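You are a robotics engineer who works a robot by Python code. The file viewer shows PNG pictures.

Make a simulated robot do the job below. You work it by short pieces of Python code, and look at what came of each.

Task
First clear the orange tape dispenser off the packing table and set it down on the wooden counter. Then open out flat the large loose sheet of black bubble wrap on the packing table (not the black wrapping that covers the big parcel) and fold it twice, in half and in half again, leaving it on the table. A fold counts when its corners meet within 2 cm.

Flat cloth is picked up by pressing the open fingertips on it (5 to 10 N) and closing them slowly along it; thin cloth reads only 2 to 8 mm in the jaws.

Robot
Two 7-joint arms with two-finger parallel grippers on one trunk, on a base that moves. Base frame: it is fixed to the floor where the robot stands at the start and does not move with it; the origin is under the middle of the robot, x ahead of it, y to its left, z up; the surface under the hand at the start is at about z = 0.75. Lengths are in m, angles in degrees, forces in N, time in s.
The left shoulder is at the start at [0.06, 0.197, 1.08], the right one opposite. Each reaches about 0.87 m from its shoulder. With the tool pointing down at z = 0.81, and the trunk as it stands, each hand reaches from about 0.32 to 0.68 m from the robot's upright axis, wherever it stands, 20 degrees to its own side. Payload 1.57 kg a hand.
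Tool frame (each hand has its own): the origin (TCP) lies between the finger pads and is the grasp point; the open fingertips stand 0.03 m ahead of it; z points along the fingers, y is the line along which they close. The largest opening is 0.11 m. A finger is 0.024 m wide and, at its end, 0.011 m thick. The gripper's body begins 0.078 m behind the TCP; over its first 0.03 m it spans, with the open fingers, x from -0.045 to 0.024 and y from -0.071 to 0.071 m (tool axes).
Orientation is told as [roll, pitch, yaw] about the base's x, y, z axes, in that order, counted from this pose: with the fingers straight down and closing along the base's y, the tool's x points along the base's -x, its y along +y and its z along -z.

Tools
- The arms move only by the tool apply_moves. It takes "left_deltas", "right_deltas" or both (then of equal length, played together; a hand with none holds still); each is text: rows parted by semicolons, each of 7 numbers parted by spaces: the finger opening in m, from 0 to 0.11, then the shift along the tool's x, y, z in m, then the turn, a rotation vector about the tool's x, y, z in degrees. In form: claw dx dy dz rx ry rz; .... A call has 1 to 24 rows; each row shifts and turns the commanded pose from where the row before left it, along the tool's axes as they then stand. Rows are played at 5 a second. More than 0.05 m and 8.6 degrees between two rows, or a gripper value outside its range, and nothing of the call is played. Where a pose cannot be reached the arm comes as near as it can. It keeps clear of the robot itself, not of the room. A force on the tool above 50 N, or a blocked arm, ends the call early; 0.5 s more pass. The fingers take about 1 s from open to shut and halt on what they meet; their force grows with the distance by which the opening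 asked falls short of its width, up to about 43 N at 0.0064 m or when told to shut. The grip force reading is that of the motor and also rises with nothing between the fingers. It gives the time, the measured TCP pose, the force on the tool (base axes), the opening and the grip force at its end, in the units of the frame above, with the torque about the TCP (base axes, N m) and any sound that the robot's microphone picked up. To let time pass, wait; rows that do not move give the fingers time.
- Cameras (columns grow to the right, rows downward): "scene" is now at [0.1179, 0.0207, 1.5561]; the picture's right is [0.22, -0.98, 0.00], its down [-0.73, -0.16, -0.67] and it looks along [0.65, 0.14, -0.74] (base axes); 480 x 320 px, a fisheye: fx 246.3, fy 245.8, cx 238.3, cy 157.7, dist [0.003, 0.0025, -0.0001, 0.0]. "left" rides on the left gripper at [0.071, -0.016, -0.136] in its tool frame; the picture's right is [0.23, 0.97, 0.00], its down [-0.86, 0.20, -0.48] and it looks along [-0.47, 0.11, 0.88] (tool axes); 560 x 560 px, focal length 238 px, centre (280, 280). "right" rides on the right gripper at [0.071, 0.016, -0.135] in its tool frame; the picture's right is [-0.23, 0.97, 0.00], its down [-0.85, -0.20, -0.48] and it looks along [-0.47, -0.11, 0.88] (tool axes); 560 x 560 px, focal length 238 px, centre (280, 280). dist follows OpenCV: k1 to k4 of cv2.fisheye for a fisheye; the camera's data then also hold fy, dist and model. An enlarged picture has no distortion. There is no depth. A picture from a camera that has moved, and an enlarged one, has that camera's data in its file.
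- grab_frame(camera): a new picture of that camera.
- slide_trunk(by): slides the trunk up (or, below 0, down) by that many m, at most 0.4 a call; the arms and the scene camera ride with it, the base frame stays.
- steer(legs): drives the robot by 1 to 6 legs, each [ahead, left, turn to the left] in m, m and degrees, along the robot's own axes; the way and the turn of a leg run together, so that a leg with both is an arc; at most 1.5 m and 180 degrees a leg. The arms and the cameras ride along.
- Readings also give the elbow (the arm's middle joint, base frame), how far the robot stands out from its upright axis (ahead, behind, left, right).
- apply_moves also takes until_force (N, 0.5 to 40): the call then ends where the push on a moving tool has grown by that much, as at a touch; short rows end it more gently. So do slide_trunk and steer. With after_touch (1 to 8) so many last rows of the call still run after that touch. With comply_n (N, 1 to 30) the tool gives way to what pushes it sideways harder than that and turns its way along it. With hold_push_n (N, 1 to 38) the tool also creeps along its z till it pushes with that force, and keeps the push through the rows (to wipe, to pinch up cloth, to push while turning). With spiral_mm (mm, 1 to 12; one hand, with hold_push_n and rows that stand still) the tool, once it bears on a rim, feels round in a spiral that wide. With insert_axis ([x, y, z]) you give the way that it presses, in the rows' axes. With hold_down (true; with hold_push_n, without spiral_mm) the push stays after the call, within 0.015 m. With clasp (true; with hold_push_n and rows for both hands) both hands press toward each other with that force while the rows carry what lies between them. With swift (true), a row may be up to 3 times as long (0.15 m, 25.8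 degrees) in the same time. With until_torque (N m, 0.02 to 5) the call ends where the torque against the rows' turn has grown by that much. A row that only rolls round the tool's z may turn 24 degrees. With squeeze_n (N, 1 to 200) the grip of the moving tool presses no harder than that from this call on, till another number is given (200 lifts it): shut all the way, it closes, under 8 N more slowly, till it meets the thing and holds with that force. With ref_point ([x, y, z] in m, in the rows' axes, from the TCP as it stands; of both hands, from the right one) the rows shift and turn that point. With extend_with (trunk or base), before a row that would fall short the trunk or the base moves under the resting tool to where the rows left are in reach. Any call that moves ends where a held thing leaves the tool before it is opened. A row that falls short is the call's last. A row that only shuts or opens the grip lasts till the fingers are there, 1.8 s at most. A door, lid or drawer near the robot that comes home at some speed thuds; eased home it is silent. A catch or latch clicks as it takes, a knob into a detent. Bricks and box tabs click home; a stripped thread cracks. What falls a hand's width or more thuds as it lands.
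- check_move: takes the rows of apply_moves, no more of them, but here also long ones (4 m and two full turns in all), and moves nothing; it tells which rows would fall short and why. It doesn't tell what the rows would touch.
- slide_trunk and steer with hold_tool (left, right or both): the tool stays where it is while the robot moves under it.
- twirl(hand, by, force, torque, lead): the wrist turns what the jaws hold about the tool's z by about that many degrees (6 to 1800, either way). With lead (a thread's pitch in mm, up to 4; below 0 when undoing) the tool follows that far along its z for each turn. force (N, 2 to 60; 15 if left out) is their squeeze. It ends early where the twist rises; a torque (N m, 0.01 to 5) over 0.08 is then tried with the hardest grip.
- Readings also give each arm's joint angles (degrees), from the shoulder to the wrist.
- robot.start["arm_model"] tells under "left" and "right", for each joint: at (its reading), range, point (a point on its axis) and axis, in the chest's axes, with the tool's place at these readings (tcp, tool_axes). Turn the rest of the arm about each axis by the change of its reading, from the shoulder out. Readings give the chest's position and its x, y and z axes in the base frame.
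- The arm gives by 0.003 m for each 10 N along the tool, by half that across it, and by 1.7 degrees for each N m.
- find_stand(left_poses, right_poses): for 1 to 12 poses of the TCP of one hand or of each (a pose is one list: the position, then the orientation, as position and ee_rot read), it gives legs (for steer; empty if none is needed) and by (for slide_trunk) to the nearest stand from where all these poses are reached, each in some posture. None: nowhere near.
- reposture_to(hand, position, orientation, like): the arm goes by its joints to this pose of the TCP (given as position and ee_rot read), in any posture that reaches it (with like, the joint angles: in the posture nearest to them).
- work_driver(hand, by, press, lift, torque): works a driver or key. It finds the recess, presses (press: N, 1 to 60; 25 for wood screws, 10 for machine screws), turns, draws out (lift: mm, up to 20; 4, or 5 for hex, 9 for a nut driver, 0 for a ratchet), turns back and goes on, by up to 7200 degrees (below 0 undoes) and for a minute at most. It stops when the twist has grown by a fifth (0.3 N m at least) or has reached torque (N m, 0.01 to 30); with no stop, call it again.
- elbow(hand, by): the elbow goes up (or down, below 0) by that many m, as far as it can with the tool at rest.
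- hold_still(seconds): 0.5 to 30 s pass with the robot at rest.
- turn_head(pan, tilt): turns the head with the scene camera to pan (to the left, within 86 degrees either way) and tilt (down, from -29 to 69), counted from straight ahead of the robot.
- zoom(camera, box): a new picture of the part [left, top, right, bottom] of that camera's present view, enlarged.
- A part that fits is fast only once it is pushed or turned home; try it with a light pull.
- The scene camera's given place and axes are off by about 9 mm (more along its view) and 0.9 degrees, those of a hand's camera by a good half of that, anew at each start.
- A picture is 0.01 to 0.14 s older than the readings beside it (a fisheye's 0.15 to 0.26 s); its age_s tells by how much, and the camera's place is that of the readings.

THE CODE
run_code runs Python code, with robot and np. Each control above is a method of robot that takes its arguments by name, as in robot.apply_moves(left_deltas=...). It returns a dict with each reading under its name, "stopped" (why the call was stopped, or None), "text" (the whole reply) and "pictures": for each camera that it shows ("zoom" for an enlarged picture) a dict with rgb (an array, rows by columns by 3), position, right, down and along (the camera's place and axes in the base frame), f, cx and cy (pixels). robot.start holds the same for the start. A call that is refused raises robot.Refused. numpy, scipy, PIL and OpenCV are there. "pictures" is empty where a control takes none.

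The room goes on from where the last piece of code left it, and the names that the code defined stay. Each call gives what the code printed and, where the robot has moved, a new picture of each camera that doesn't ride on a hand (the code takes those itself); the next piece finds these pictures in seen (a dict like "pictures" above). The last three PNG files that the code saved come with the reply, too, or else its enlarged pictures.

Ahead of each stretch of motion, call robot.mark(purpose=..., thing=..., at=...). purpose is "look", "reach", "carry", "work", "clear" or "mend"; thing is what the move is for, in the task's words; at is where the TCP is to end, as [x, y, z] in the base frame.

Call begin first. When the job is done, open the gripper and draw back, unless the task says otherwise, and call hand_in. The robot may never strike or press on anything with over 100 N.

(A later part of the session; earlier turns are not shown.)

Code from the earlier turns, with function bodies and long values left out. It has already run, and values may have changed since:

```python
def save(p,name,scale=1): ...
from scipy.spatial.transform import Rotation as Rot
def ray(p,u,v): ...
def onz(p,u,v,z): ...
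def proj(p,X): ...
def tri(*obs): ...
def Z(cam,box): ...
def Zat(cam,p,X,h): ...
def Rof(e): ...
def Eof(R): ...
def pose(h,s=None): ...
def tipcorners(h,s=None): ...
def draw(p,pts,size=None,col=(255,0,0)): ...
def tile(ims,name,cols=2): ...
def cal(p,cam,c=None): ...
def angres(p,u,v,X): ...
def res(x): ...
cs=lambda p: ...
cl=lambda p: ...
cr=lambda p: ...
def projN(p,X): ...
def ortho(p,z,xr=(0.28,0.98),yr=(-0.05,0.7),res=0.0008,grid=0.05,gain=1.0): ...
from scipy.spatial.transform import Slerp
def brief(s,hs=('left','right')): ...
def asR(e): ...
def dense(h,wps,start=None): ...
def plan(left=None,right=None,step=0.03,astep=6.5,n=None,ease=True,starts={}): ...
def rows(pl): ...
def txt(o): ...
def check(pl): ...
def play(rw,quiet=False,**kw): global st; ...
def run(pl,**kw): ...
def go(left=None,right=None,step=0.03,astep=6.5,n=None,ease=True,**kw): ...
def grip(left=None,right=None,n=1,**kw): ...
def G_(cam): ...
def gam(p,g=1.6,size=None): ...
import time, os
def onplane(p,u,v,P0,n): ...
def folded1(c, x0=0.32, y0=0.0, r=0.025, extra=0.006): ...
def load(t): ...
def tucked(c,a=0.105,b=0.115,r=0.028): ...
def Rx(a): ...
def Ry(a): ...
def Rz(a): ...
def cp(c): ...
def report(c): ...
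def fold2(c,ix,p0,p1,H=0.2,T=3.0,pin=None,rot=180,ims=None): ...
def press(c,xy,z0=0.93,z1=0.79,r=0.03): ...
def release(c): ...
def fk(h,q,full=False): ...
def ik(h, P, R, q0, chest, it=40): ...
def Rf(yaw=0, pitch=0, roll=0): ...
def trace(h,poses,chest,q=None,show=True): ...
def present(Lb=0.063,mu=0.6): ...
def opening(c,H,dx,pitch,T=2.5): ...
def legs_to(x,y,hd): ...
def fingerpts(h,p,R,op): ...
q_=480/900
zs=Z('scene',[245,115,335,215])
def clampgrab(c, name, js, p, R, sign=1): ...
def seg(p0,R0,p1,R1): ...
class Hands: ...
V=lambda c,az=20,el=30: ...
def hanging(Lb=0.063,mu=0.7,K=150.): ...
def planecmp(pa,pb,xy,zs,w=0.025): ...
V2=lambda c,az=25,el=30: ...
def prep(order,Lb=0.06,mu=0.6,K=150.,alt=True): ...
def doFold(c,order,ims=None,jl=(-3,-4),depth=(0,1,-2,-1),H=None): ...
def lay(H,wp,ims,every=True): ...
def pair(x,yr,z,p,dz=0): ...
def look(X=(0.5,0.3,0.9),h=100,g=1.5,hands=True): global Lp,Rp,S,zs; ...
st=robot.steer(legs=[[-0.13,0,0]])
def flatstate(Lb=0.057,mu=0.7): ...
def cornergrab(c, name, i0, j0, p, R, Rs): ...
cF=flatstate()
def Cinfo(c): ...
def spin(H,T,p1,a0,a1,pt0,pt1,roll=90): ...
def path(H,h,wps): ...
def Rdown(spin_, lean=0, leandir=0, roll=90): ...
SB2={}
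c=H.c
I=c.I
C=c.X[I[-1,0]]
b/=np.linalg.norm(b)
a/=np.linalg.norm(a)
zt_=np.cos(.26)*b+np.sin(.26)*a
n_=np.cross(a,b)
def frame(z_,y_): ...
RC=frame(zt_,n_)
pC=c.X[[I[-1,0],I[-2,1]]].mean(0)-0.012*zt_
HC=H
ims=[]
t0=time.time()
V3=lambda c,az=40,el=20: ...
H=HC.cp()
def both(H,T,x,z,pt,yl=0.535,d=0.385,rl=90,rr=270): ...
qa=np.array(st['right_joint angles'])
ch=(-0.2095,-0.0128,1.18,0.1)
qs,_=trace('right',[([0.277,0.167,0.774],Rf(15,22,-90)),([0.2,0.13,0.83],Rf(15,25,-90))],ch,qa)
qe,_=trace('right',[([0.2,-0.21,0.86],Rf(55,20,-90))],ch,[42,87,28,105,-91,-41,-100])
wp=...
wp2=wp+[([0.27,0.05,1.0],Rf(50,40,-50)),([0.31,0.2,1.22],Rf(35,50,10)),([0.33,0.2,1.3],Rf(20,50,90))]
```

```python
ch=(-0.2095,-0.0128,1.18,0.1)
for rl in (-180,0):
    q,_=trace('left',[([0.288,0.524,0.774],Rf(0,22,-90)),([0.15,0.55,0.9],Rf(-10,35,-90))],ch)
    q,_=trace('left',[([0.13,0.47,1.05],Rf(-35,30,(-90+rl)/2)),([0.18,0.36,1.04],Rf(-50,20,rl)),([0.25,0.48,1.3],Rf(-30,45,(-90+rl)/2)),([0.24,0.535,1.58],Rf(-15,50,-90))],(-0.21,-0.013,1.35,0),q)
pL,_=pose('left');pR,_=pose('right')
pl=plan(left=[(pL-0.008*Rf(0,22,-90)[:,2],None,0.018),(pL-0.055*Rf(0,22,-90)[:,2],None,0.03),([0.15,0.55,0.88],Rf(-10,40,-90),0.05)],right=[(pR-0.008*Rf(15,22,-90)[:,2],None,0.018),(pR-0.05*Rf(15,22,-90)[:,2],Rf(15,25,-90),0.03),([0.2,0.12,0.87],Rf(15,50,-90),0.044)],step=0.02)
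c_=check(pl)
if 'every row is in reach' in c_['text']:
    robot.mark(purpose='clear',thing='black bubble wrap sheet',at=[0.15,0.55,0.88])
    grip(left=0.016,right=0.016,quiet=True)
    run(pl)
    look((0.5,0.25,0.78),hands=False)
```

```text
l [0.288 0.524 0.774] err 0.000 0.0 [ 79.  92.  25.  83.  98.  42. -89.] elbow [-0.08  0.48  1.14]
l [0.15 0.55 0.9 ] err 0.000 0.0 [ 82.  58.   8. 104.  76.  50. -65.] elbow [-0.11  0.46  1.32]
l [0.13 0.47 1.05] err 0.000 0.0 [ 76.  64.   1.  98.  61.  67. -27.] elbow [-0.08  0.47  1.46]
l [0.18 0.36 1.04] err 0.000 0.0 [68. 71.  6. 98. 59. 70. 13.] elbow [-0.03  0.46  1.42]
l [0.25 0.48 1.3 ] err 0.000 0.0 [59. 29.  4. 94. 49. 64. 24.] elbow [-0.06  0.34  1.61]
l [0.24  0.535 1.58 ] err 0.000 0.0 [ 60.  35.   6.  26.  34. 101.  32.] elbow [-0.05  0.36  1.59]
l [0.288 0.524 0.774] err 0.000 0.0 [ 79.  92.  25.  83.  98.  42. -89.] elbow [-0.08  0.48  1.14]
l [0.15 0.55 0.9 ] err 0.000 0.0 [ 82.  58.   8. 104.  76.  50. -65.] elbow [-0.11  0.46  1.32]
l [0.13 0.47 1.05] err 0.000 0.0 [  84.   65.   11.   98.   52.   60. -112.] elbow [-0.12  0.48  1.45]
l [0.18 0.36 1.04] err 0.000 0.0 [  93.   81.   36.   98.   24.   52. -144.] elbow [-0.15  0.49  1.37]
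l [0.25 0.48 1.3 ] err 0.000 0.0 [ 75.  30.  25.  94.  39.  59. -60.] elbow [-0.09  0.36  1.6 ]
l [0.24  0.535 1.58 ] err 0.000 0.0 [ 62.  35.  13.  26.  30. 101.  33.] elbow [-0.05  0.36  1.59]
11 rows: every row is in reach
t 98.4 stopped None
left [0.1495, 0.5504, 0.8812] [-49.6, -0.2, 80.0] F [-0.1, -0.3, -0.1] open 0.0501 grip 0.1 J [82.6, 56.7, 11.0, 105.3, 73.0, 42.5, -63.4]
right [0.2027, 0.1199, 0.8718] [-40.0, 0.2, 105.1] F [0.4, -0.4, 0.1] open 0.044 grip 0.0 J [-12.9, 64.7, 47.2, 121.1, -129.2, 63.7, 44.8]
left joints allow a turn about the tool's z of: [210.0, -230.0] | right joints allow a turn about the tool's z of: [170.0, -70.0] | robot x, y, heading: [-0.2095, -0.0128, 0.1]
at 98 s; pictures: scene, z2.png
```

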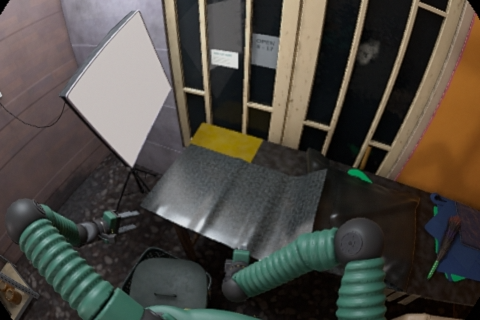

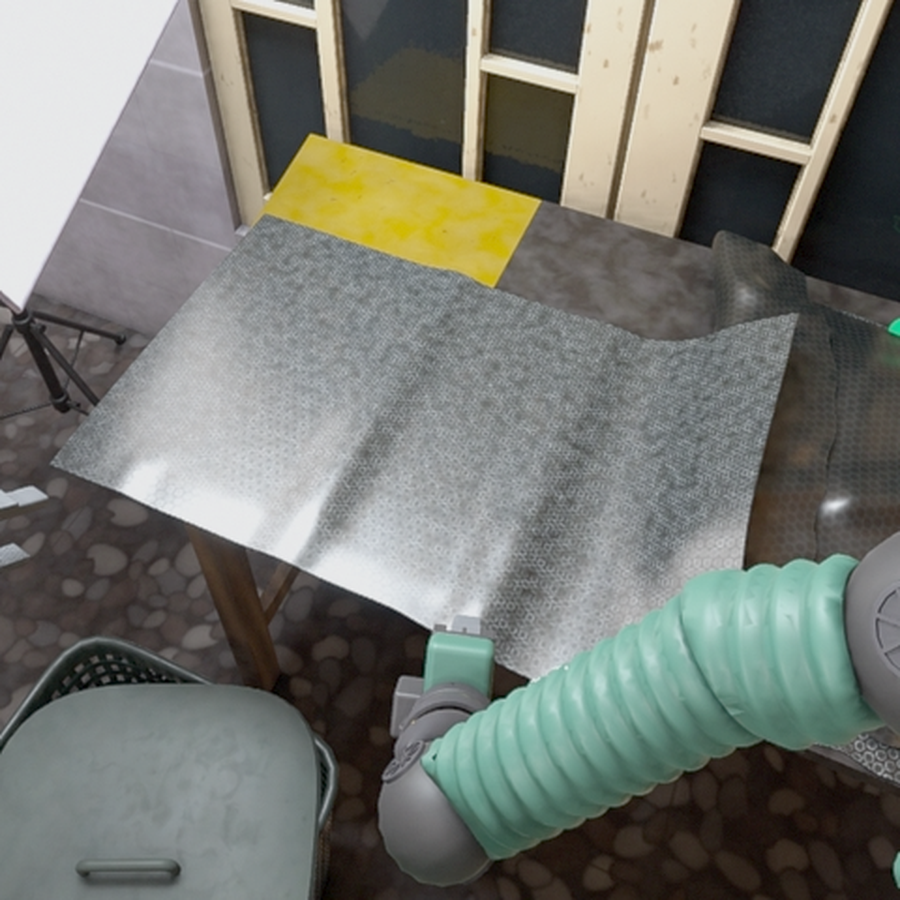

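```python
S12,zs12=S,zs
robot.mark(purpose='reach',thing='black bubble wrap sheet',at=[0.27,-0.10,0.805])
st=robot.reposture_to(hand='right',position=[0.205,-0.2,0.85],orientation=[float(v) for v in Eof(Rf(55,18,-90))],like=[52,76,16,116,-99,-54,-98]);brief(st)
S=G_('scene');Rp=G_('right')
zs=Zat('scene',cs(S),[0.28,-0.08,0.8],40);zr=Z('right',[180,130,400,350])
tile([gam(zs,1.5,700),gam(zr,1.5,700)],'z1.png');gam(Zat('scene',cs(S),[0.5,0.25,0.78],100),1.5,900).save('z2.png')
```

```text
t 102.0 stopped None
left [0.1505, 0.5495, 0.8806] [-50.0, -0.2, 80.0] F [0.0, 0.6, -0.4] open 0.0501 grip 0.1 J [83.0, 57.1, 11.1, 105.1, 73.1, 42.8, -63.8]
right [0.2057, -0.2, 0.849] [-71.9, -0.2, 145.2] F [0.4, -0.6, -0.9] open 0.044 grip 0.0 J [54.0, 74.1, 12.4, 117.9, -100.3, -58.0, -99.4]
robot x, y, heading: [-0.2095, -0.0128, 0.1]
at 102 s; pictures: scene, z1.png, z2.png
```

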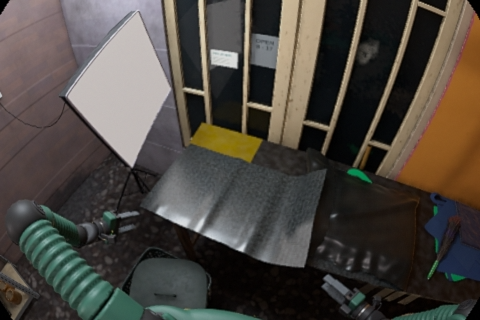

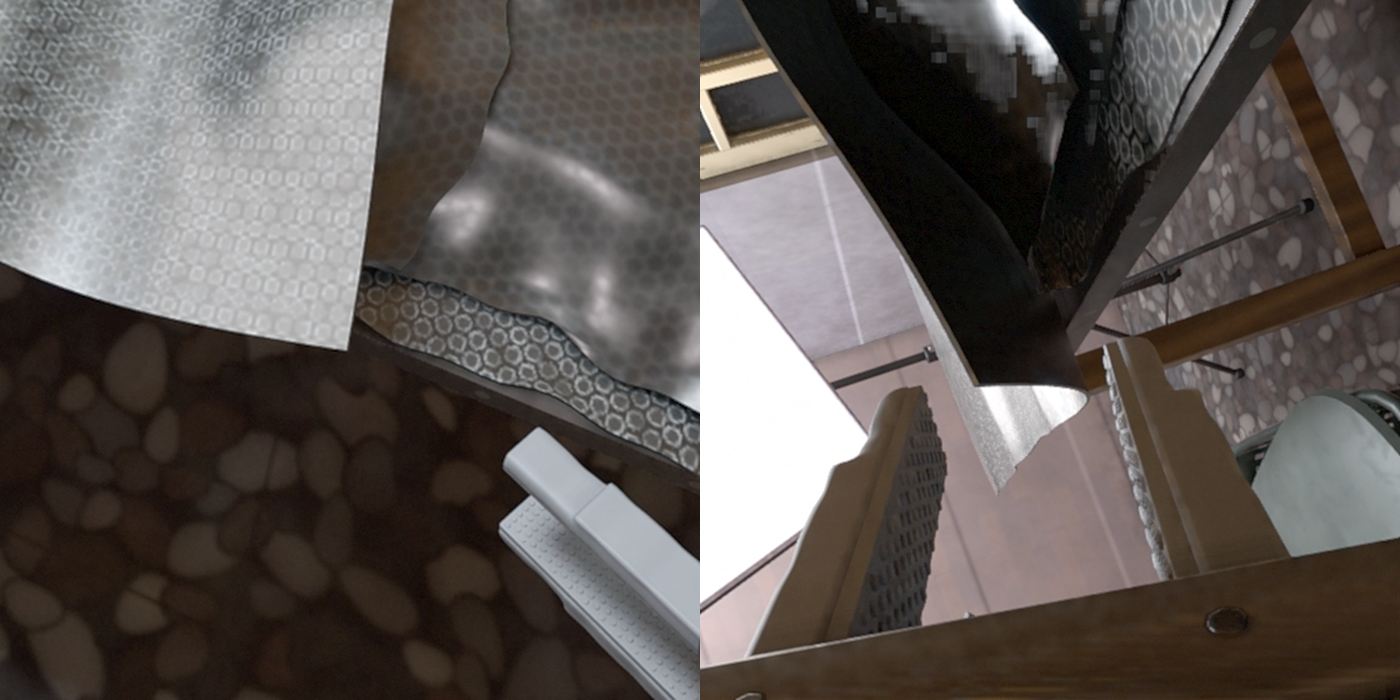

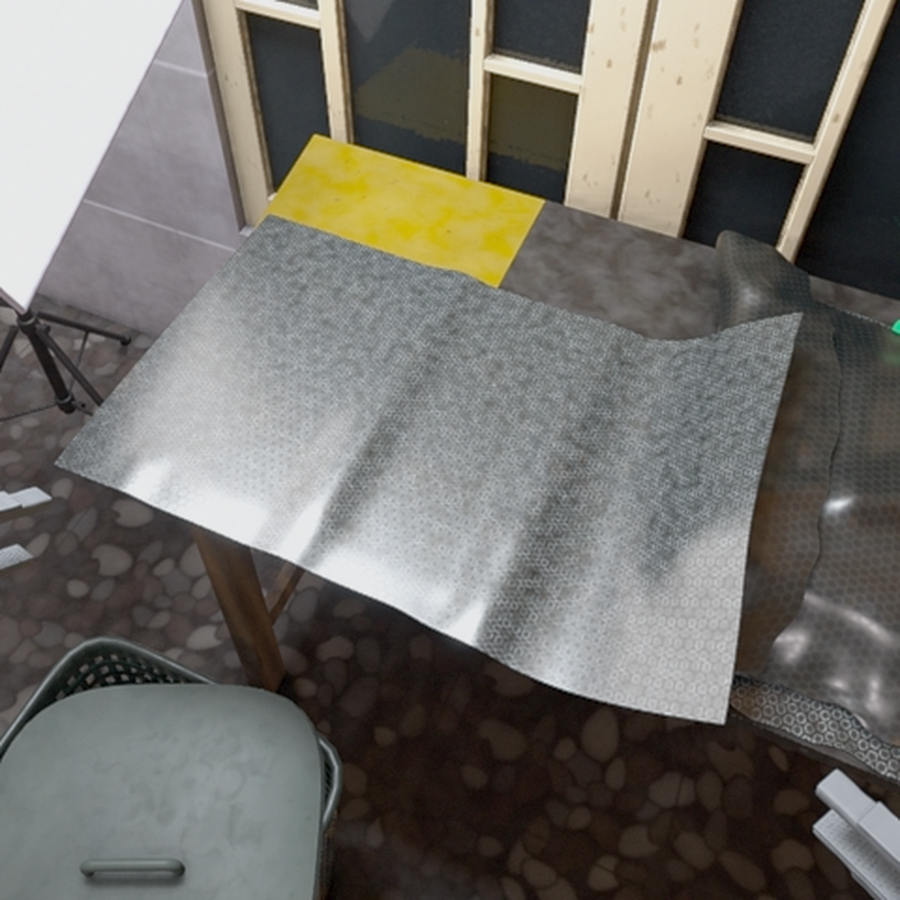

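```python
a7=480/700;b7=560/700
B,e=tri((cs(zs),347*a7,349*a7),(cr(zr),275*b7,386*b7));print(B,e)
# two edges: intersect scene rays with the plane spanned by the hand camera and the edge
def edgept(pa,ua,va,pb,l0,l1):
    o,d0=ray(pb,*l0);_,d1=ray(pb,*l1);return onplane(pa,ua,va,o,np.cross(d0,d1))
s1=edgept(cs(zs),371*a7,200*a7,cr(zr),(275*b7,386*b7),(180*b7,220*b7));print('short edge',s1,(s1-B)/np.linalg.norm(s1-B))
l1=edgept(cs(zs),200*a7,326*a7,cr(zr),(275*b7,386*b7),(340*b7,386*b7));print('long edge',l1,(l1-B)/np.linalg.norm(l1-B))
```

```text
[ 0.251  -0.0935  0.8359] [0.0002, 0.0002]
short edge [ 0.3252 -0.0903  0.8465] [0.989  0.0431 0.1417]
long edge [ 0.2542 -0.0262  0.7851] [ 0.038   0.7976 -0.602 ]
at 102 s; pictures: none, as the robot has not moved
```

```python
sv=np.array([0.989,0.043,0.14]);lv=np.array([0.04,0.82,-0.57]);sv/=np.linalg.norm(sv);lv-=(lv@sv)*sv;lv/=np.linalg.norm(lv);nv_=np.cross(sv,lv)
dB=lv*np.cos(np.radians(28))+sv*np.sin(np.radians(28));RBg=frame(dB,-nv_);tipB=B+0.036*sv+0.036*lv;gB=tipB-0.03*dB
print(gB,Eof(RBg),np.degrees(Rot.from_matrix(RBg@Rf(55,18,-90).T).magnitude()))
plB=plan(right=[(gB-0.055*dB,RBg,0.028),(gB,RBg,0.028)],step=0.016);c_=check(plB)
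def flip(R): return R@Rz(180)
WA=[(0.6,gB+[0,0,0.2],RBg),(0.7,[0.28,0.12,1.10],Rf(48,42,-50)),(0.8,[0.31,0.3,1.22],Rf(32,48,5)),(1.0,[0.35,0.22,1.42],Rf(20,50,70))]
ims=[];t0=time.time();V3=lambda c,az=10,el=20:c.view(az,el,250,c=(0.35,0.25,1.05),sc=0.85)
for mu,Lb in ((0.4,0.05),(1.0,0.06),(0.7,0.05),(0.7,0.055)):
    c=cp(cF);c.mu=c.mus=mu;c.kb=c.kb*(Lb/0.057)**3;cornergrab(c,'R',0,0,gB,RBg,RBg.T@np.c_[sv,lv,nv_]);H=Hands(c,R=(gB,RBg));H.to(0.3,R=(gB,RBg))
    path(H,'R',WA[:3]);ims.append(V3(H.c));path(H,'R',WA[3:]);H.c.run(0.8);Cinfo(H.c);ims+=[V3(H.c),V3(H.c,0,89)]
print(time.time()-t0);tile(ims,'z1.png',6)
```

```text
[ 0.2731 -0.0848  0.8336] [-61.6383  23.0205 157.8297] 27.2837669806085
11 rows: every row is in reach
 C [0.22 0.38 1.04] toB [ 0.24 -0.37  0.9 ] toD [ 0.21 -0.88 -0.42] A [0.34 0.63 0.81] D [0.66 0.33 0.75]
 C [0.15 0.32 1.04] toB [ 0.44 -0.21  0.87] toD [ 0.58 -0.67 -0.46] A [0.34 0.68 0.85] D [0.67 0.42 0.75]
 C [0.19 0.37 1.04] toB [ 0.34 -0.32  0.88] toD [ 0.36 -0.82 -0.44] A [0.32 0.65 0.82] D [0.66 0.38 0.75]
 C [0.18 0.35 1.04] toB [ 0.36 -0.3   0.89] toD [ 0.46 -0.77 -0.44] A [0.34 0.66 0.83] D [0.67 0.38 0.75]
35.65599346160889
at 102 s; pictures: scene, z1.png
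```

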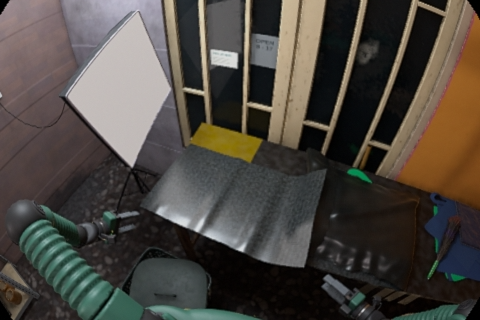

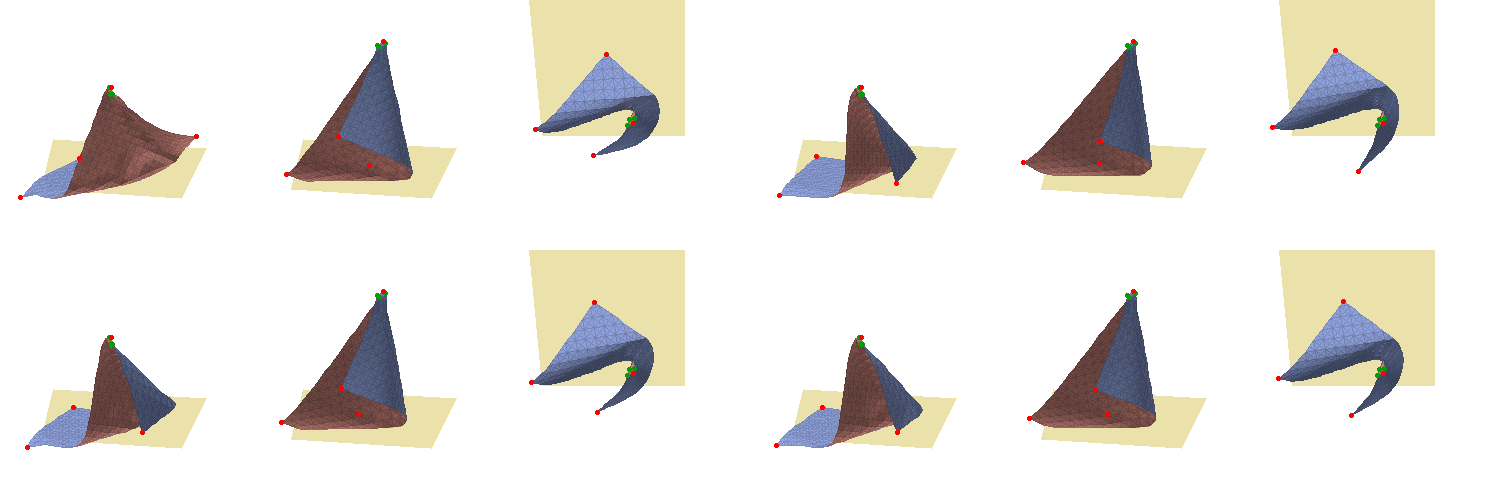

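```python
plB=plan(right=[(gB-0.062*dB,RBg,0.03),(gB,RBg,0.028)],step=0.016)
robot.mark(purpose='reach',thing='black bubble wrap sheet',at=list(gB))
run(plB)
zr=Z('right',[200,160,400,360]);zs=Zat('scene',cs(S),gB,30);tile([gam(zs,1.5,600),gam(zr,1.5,600)],'z1.png')
```

```text
t 105.1 stopped None
right [0.2729, -0.084, 0.833] [-61.8, 23.2, 157.7] F [0.4, -0.4, 0.3] open 0.0294 grip 0.0 J [38.9, 76.0, 25.4, 117.1, -73.4, -41.7, -135.1]
right joints allow a turn about the tool's z of: [360.0, -40.0] | robot x, y, heading: [-0.2095, -0.0128, 0.1]
at 105 s; pictures: scene, z1.png
```

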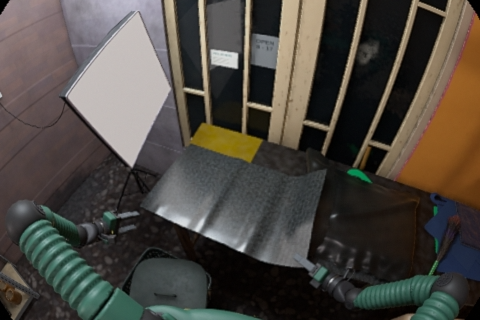

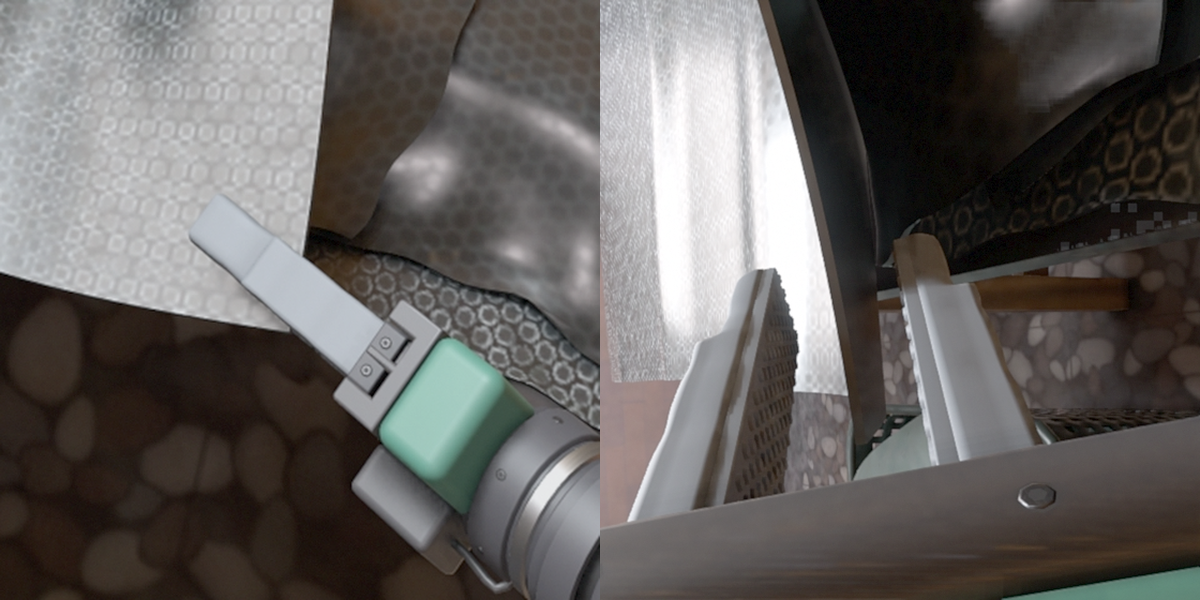

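```python
grip(right=0,squeeze_n=20)
robot.mark(purpose='work',thing='black bubble wrap sheet',at=[0.35,0.22,1.42])
st=robot.slide_trunk(by=0.2);brief(st)
pl=plan(right=[(p_,R_) for T_,p_,R_ in WA[1:]],step=0.025,astep=6.5)
c_=check(pl)
c2=check(plan(right=[(p_,R_) for T_,p_,R_ in WA[1:]]+[([0.24,0.13,1.58],Rf(28,50,90)),([0.55,0.13,1.25],Rf(28,35,90)),([0.45,0.13,1.1],Rf(28,30,90))]))
```

```text
t 107.4 stopped None
right [0.2727, -0.0844, 0.8335] [-61.4, 23.4, 157.7] F [0.2, -0.2, 0.2] open 0.0037 grip 23.0 J [38.8, 75.7, 25.3, 117.4, -73.1, -41.7, -135.4]
right joints allow a turn about the tool's z of: [360.0, -40.0] | robot x, y, heading: [-0.2095, -0.0128, 0.1]
t 110.4 stopped None
left [0.1511, 0.5505, 1.0793] [-50.0, -0.2, 80.0] F [-0.6, -0.1, -0.7] open 0.0501 grip 0.1 J [82.8, 57.0, 10.9, 105.1, 73.3, 42.9, -63.9]
right [0.2728, -0.0852, 1.032] [-61.4, 23.1, 157.8] F [0.0, -0.1, 0.3] open 0.0037 grip 23.3 J [39.2, 75.7, 25.6, 117.5, -73.2, -41.4, -135.4]
robot x, y, heading: [-0.2095, -0.0128, 0.1]
40 rows: every row is in reach
74 rows: every row is in reach
at 111 s; pictures: scene
```

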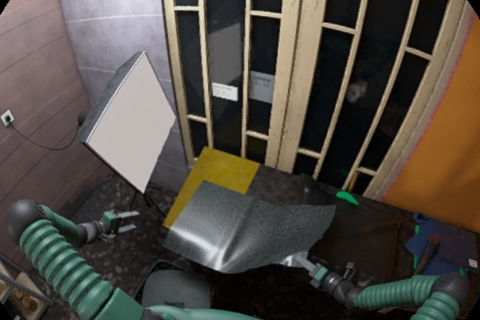

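```python
robot.mark(purpose='work',thing='black bubble wrap sheet',at=[0.35,0.22,1.42])
run(pl)
look((0.3,0.3,1.05),110)
```

```text
t 120.5 stopped None
right [0.3475, 0.2192, 1.4221] [38.5, -12.8, -54.6] F [0.4, 1.0, -0.6] open 0.0037 grip 22.9 J [-9.8, 54.9, 81.7, 67.1, 91.3, -74.5, -50.6]
right joints allow a turn about the tool's z of: [220.0, -120.0] | robot x, y, heading: [-0.2095, -0.0128, 0.1]
at 122 s; pictures: scene, z2.png, z1.png
```

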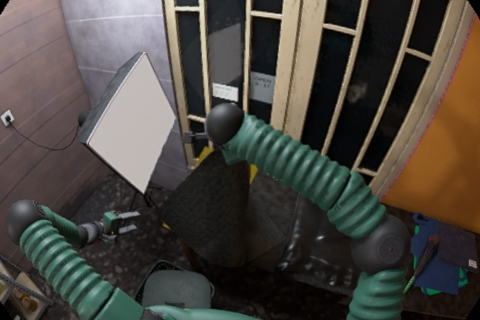

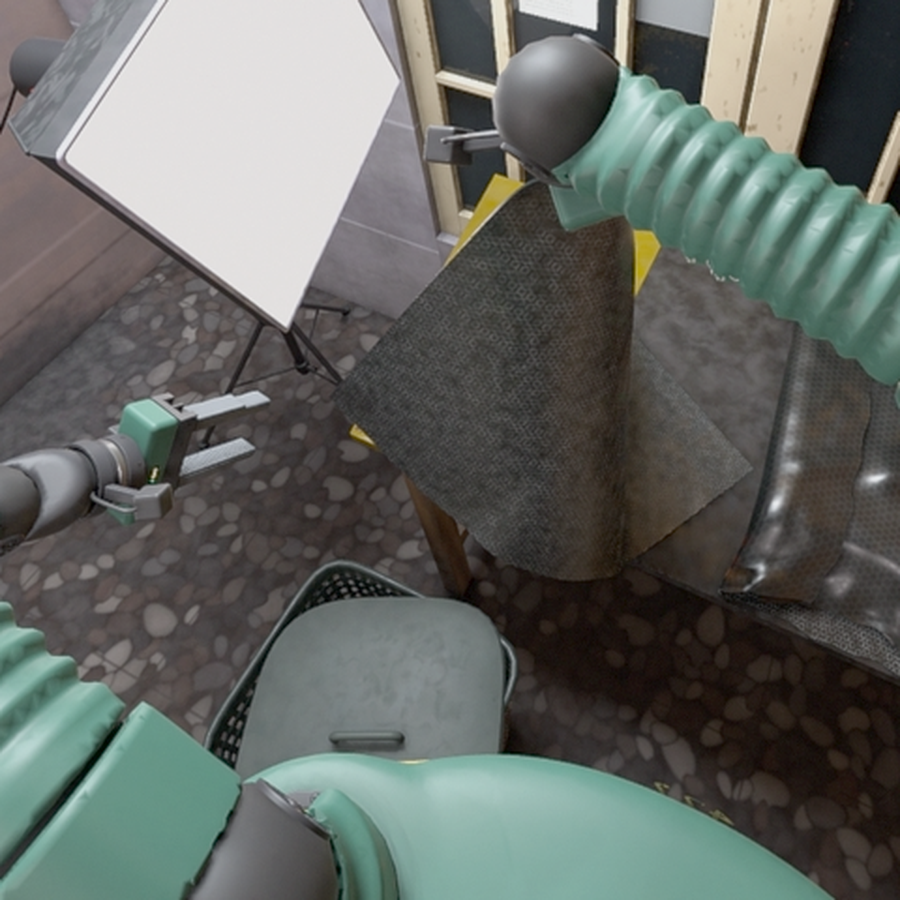

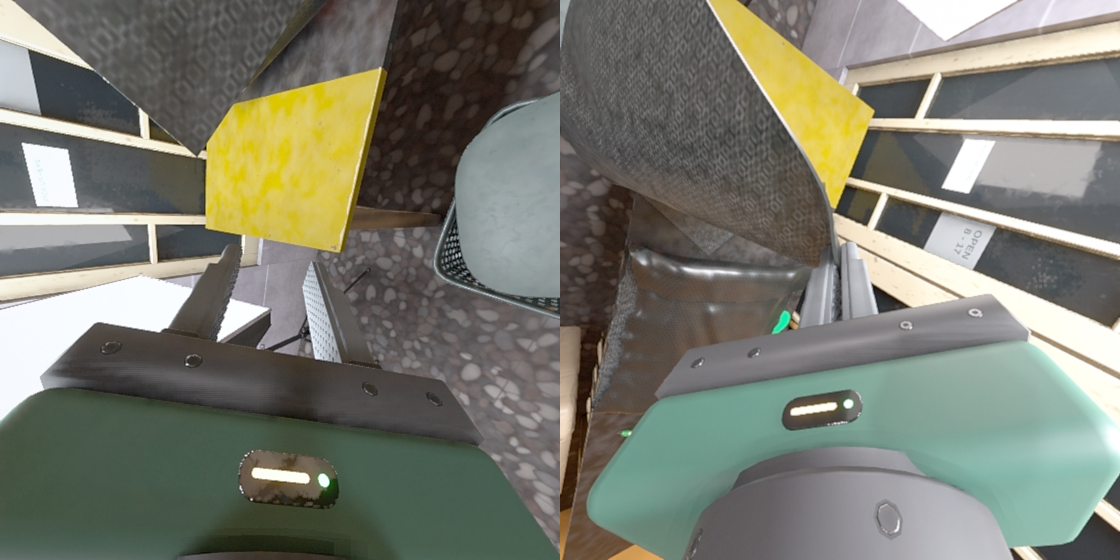

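```python
C,e=tri((cs(zs),333*q_,399*q_),(cl(Lp),198,156));print(C,e,np.linalg.norm(C-pose('right')[0]))
def unit(v): return v/np.linalg.norm(v)
for (u,v),l1_ in (((400,322),(120,91)),((440,275),(60,42))):
    P=edgept(cs(zs),u*q_,v*q_,cl(Lp),(198,156),l1_);print('toB',P,unit(P-C))
for (u,v),l1_ in (((380,450),(235,103)),((440,505),(262,62))):
    P=edgept(cs(zs),u*q_,v*q_,cl(Lp),(198,156),l1_);print('toD',P,unit(P-C))
zl=Z('left',[90,0,330,240]);z2=Zat('scene',cs(S),C,40);tile([gam(z2,1.6,600),gam(zl,1.6,600)],'z1.png')
print(st['left_joint angles'])
```

```text
[0.2213 0.4714 1.0935] [0.0055, 0.0055] 0.4330233711937498
toB [0.2884 0.405  1.1815] [ 0.5198 -0.5144  0.682 ]
toB [0.3041 0.3517 1.2683] [ 0.3641 -0.5262  0.7684]
toD [0.2012 0.4021 1.0517] [-0.2414 -0.8313 -0.5007]
toD [0.1874 0.3245 1.0033] [-0.1928 -0.8361 -0.5135]
[82.9, 57.2, 11.1, 105.4, 73.7, 42.6, -64.6]
at 122 s; pictures: z1.png
```

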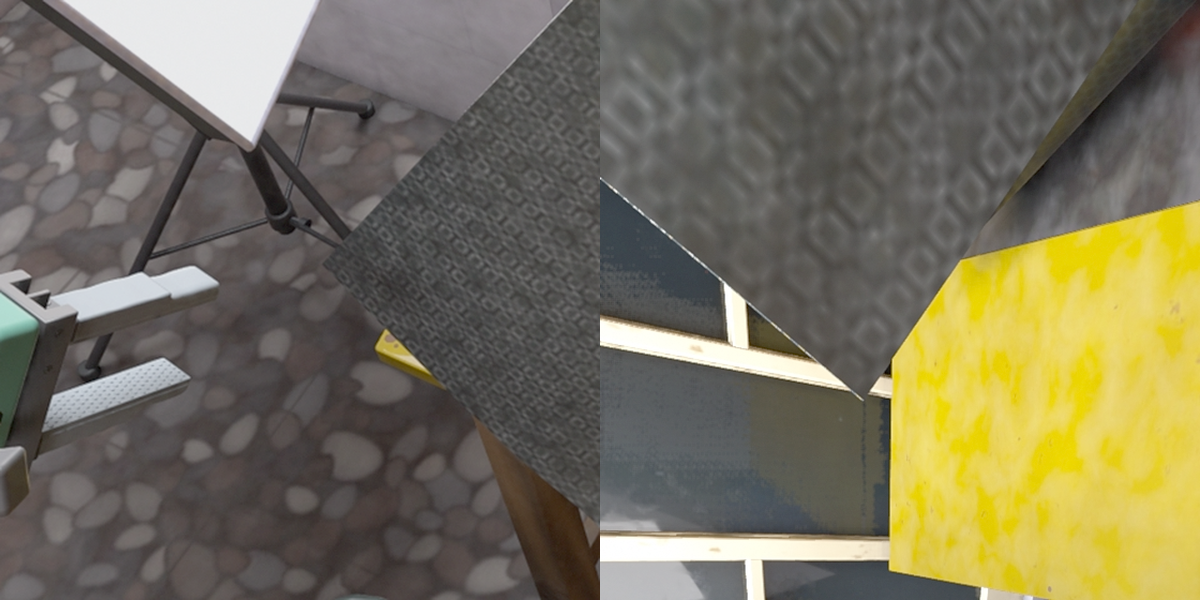

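```python
tB=unit(np.array([0.45,-0.52,0.73]));tD=np.array([-0.22,-0.83,-0.51]);tD=unit(tD-(tD@tB)*tB)
def graspC(C,tB,tD,ang=15,dsB=0.034,dsD=0.036):
    d=tD*np.cos(np.radians(ang))+tB*np.sin(np.radians(ang));x_=unit(tB-(tB@d)*d);R=np.c_[x_,np.cross(d,x_),d]
    return C+dsB*tB+dsD*tD-0.03*d,R
ch=(-0.2095,-0.0128,1.38,0.1);pR,RR_=pose('right')
for sh_,an in (([-0.08,-0.1,0],0),([-0.04,-0.08,0],20),([0,-0.06,0],35)):
    C2=pR+sh_+Rz(an)@(C-pR);g,R=graspC(C2,Rz(an)@tB,Rz(an)@tD);print(sh_,an,C2,R[:,2])
    q,_=trace('left',[pose('left'),(g-0.08*R[:,2],R),(g,R)],ch)
    c_=check(plan(left=[(g-0.08*R[:,2],R),(g,R)]))
```

```text
[-0.08, -0.1, 0] 0 [0.1413 0.3714 1.0935] [-0.0796 -0.9575 -0.2774]
l [0.149 0.551 1.08 ] err 0.000 0.0 [ 80.  58.   7. 103.  75.  45. -64.] elbow [-0.1   0.46  1.52]
l [0.158 0.428 1.131] err 0.011 8.8 [73. 80. 31. 61.  9. 99. 68.] elbow [-0.04  0.48  1.41]
l [0.152 0.352 1.109] err 0.000 0.0 [67. 82. 28. 68. 11. 96. 65.] elbow [-0.02  0.46  1.39]
22 rows: every row is in reach
[-0.04, -0.08, 0] 20 [0.1027 0.333  1.0935] [ 0.2526 -0.9269 -0.2774]
l [0.149 0.551 1.08 ] err 0.000 0.0 [ 80.  58.   7. 103.  75.  45. -64.] elbow [-0.1   0.46  1.52]
l [0.099 0.392 1.131] err 0.000 0.0 [66. 69. -1. 84. 38. 96. 46.] elbow [-0.03  0.46  1.46]
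l [0.119 0.318 1.109] err 0.000 0.0 [66. 68.  8. 97. 38. 81. 46.] elbow [-0.03  0.46  1.46]
23 rows: every row is in reach
[0, -0.06, 0] 35 [0.0995 0.2934 1.0935] [ 0.484  -0.83   -0.2774]
l [0.149 0.551 1.08 ] err 0.000 0.0 [ 80.  58.   7. 103.  75.  45. -64.] elbow [-0.1   0.46  1.52]
l [0.08  0.35  1.131] err 0.000 0.0 [ 70.  62.  -3. 107.  48.  83.  37.] elbow [-0.05  0.46  1.5 ]
l [0.119 0.283 1.109] err 0.000 0.0 [ 68.  64.   5. 114.  53.  71.  35.] elbow [-0.04  0.46  1.48]
23 rows: every row is in reach
at 122 s; pictures: scene
```

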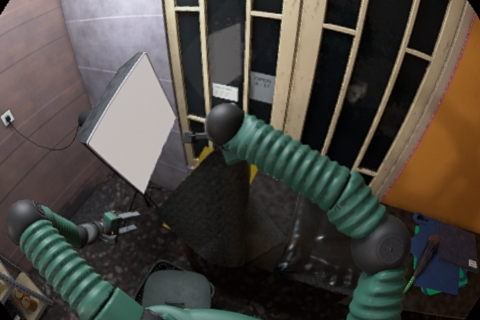

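```python
sh_=np.array([-0.06,-0.08,0]);an=10
C2=pR+sh_+Rz(an)@(C-pR);g,R=graspC(C2,Rz(an)@tB,Rz(an)@tD);pre=g-0.125*R[:,2];print(C2,pre)
pl=plan(left=[([0.11,0.53,1.12],Slerp([0,1],Rot.from_matrix([pose('left')[1],R]))(0.5).as_matrix(),0.055),(pre,R,0.06)],right=[(pR+0.8*sh_,Rz(0.8*an)@RR_),(pR+sh_,Rz(an)@RR_)],astep=6)
c_=check(pl)
if 'every row is in reach' in c_['text']:
    robot.mark(purpose='reach',thing='black bubble wrap sheet',at=list(g))
    run(pl);look((0.2,0.3,1.1),90)
```

```text
[0.1194 0.3657 1.0935] [0.122  0.4678 1.1439]
21 rows: every row is in reach
t 127.5 stopped None
left [0.1217, 0.4653, 1.1446] [60.7, 55.8, 160.3] F [0.3, 0.4, 0.3] open 0.0589 grip 0.0 J [64.8, 80.3, 1.9, 51.5, 31.9, 114.9, 56.6]
right [0.2889, 0.1385, 1.4232] [38.4, -12.6, -44.8] F [-0.7, 0.5, -0.6] open 0.0037 grip 23.0 J [18.0, 50.3, 98.5, 97.5, 96.6, -68.7, -50.2]
left joints allow a turn about the tool's z of: [260.0, -110.0] | right joints allow a turn about the tool's z of: [240.0, -120.0] | robot x, y, heading: [-0.2095, -0.0128, 0.1]
at 128 s; pictures: scene, z2.png, z1.png
```

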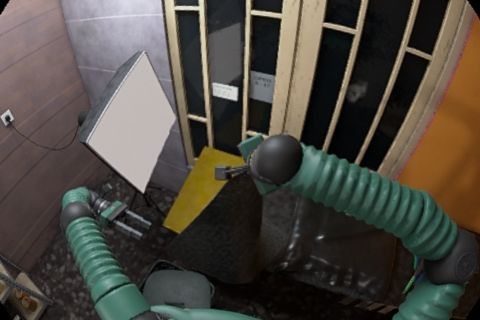

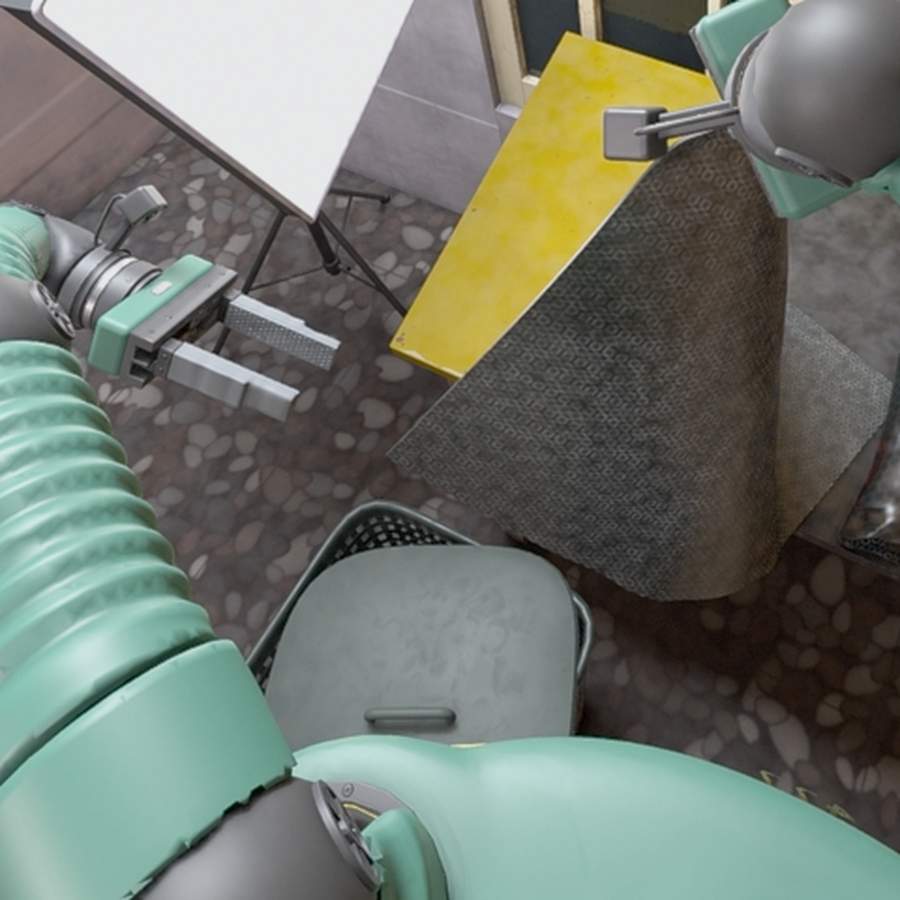

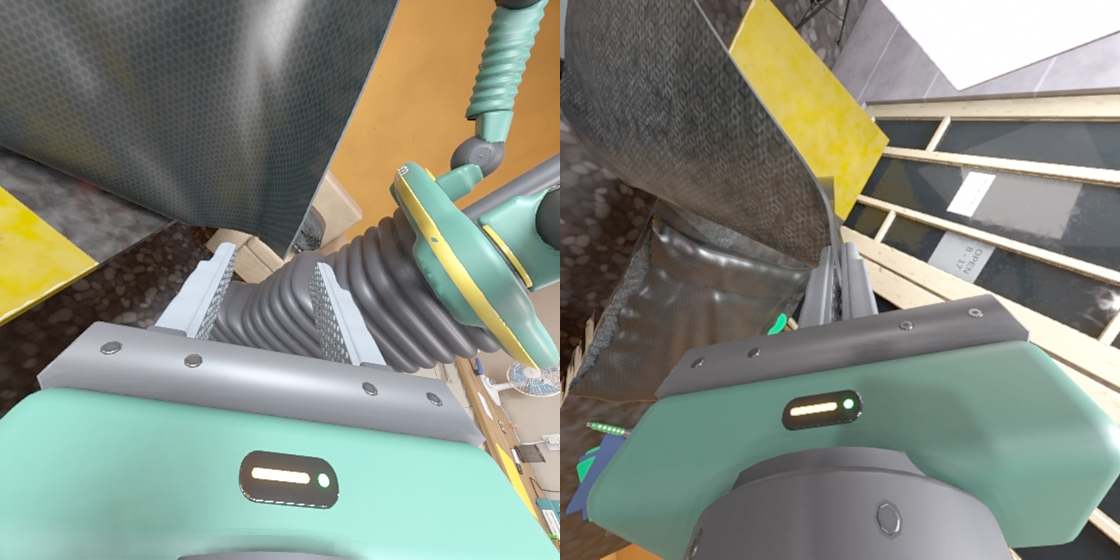

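```python
C,e=tri((cs(zs),387*q_,455*q_),(cl(Lp),283,261));print(C,e,np.linalg.norm(C-pose('right')[0]))
P=edgept(cs(zs),465*q_,373*q_,cl(Lp),(283,261),(335,150));tB=unit(P-C);print('toB',P,tB)
P=edgept(cs(zs),480*q_,516*q_,cl(Lp),(283,261),(240,232));tD=unit(P-C);print('toD',P,tD,tB@tD)
zl=Z('left',[200,150,360,310]);gam(zl,1.3,700).save('z1.png')
```

```text
[0.1054 0.3657 1.1002] [0.0005, 0.0005] 0.43545503786269363
toB [0.1505 0.2999 1.2087] [ 0.3352 -0.4884  0.8057]
toD [0.1061 0.2883 1.0468] [ 0.007  -0.8234 -0.5675] -0.052681346975619124
at 128 s; pictures: z1.png
```

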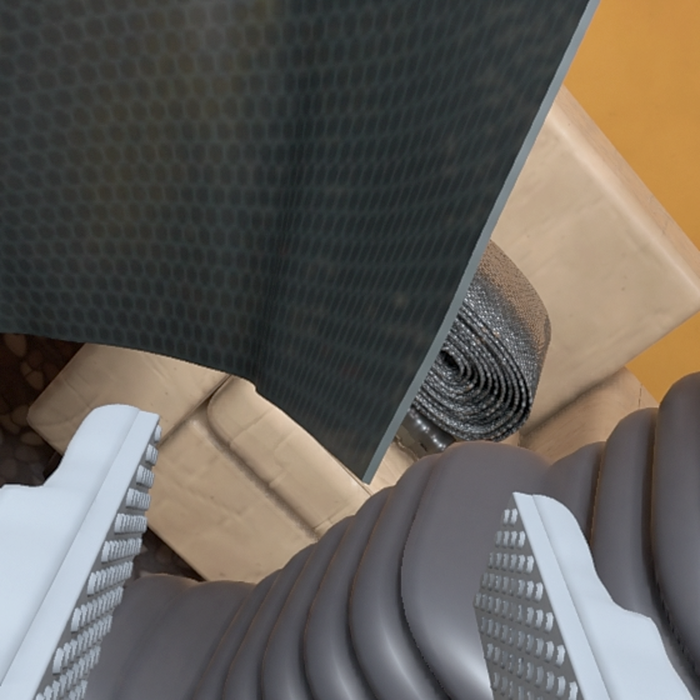

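```python
P=edgept(cs(zs),480*q_,516*q_,cl(Lp),(284.3,260.4),(258.3,238.7));tD=unit(P-C);print('toD',P,tD,tB@tD)
tB=unit(tB);tD=unit(tD-(tD@tB)*tB)
g,R=graspC(C,tB,tD);print(g,R[:,2],np.degrees(Rot.from_matrix(R@pose('left')[1].T).magnitude()))
pl=plan(left=[(g-0.06*R[:,2],R,0.05),(g,R,0.04)],step=0.018);c_=check(pl)
if 'every row is in reach' in c_['text']:
    robot.mark(purpose='reach',thing='black bubble wrap sheet',at=list(g))
    run(pl);zl=Z('left',[200,160,400,360]);z2=Zat('scene',cs(S),g,25);tile([gam(z2,1.6,600),gam(zl,1.4,600)],'z1.png')
```

```text
toD [0.105 0.287 1.051] [-0.0038 -0.8481 -0.5298] -0.013937437275891144
[0.1142 0.3469 1.1177] [ 0.0876 -0.9523 -0.2925] 13.26551445074225
9 rows: every row is in reach
t 130.0 stopped None
left [0.1154, 0.3465, 1.1176] [44.5, 65.6, 142.4] F [-0.4, -0.1, 0.4] open 0.0441 grip 0.0 J [63.7, 68.7, 7.3, 88.0, 29.7, 89.2, 35.8]
left joints allow a turn about the tool's z of: [280.0, -160.0] | robot x, y, heading: [-0.2095, -0.0128, 0.1]
at 130 s; pictures: scene, z1.png
```

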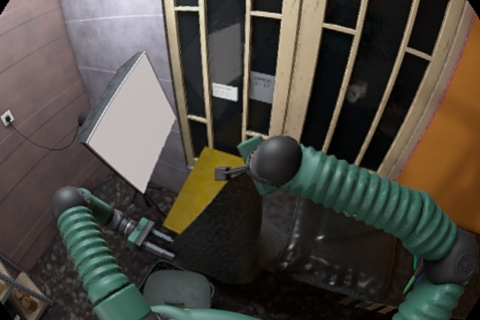

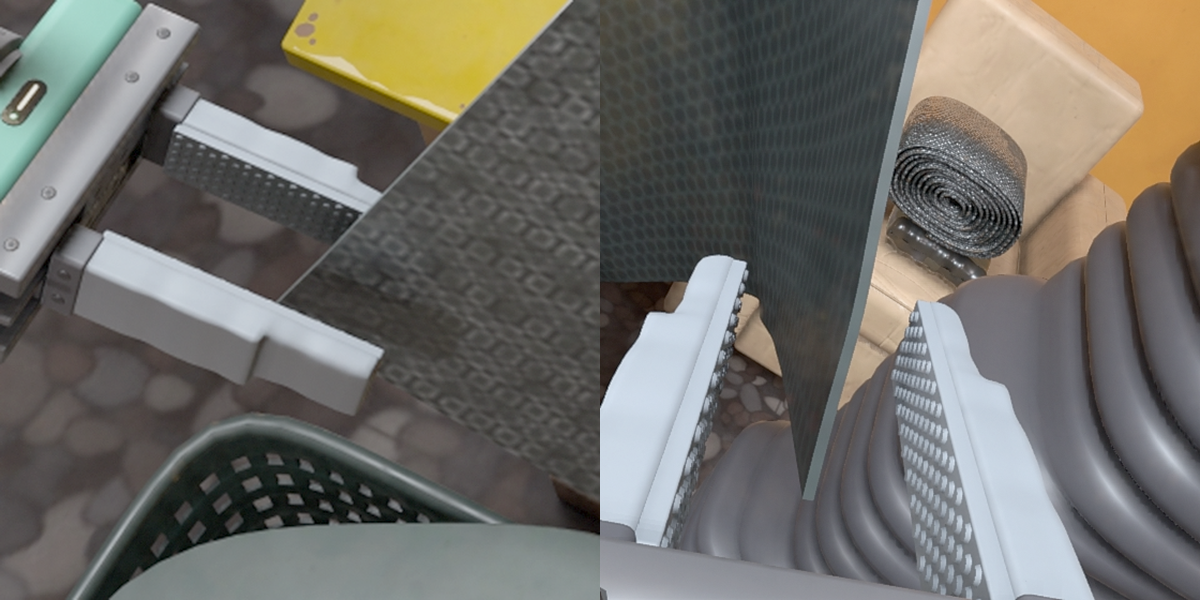

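```python
grip(left=0,squeeze_n=20)
def RLs(pt): return Ry(pt)@Rf(-15,0,-90)
def RRs(pt): return Ry(pt)@Rf(28,0,90)
pL,RL0=pose('left');pR,RR0=pose('right');print(np.linalg.norm(pL-pR))
m0=(pL+pR)/2;d0=unit(pL-pR);m1=np.array([0.21,0.307,1.57]);d1=np.array([0,1.,0])
sL=Slerp([0,1],Rot.from_matrix([RL0,RLs(50)]));sR=Slerp([0,1],Rot.from_matrix([RR0,RRs(50)]))
wl=[];wr=[]
for t_ in (0.25,0.5,0.75,1):
    m=m0+(m1-m0)*t_;d=unit(d0+(d1-d0)*t_)*0.2;wl.append((m+d,sL(t_).as_matrix()));wr.append((m-d,sR(t_).as_matrix()))
pl=plan(left=wl,right=wr,step=0.028);c_=check(pl)
if 'every row is in reach' in c_['text']:
    robot.mark(purpose='work',thing='black bubble wrap sheet',at=list(wl[-1][0]))
    run(pl);look((0.25,0.3,1.1),120)
```

```text
t 132.5 stopped None
left [0.1155, 0.3463, 1.1174] [44.9, 65.8, 142.6] F [1.2, 0.8, -0.2] open 0.0037 grip 43.5 J [63.7, 68.9, 7.4, 87.8, 29.8, 89.4, 35.7]
left joints allow a turn about the tool's z of: [280.0, -160.0] | robot x, y, heading: [-0.2095, -0.0128, 0.1]
0.40836508175895747
22 rows: every row is in reach
t 137.8 stopped None
left [0.2067, 0.5095, 1.5697] [-41.2, 11.5, 80.3] F [0.9, -0.2, -1.0] open 0.0039 grip 22.9 J [68.9, 19.1, 10.3, 60.8, 38.7, 92.4, 29.6]
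right [0.2086, 0.1064, 1.5694] [43.7, 21.1, -70.9] F [-0.1, -0.3, -0.5] open 0.0037 grip 22.9 J [35.6, 42.7, 124.4, 97.9, 110.2, -72.3, -13.9]
left joints allow a turn about the tool's z of: [210.0, -140.0] | right joints allow a turn about the tool's z of: [210.0, -160.0] | robot x, y, heading: [-0.2095, -0.0128, 0.1]
at 138 s; pictures: scene, z2.png, z1.png
```

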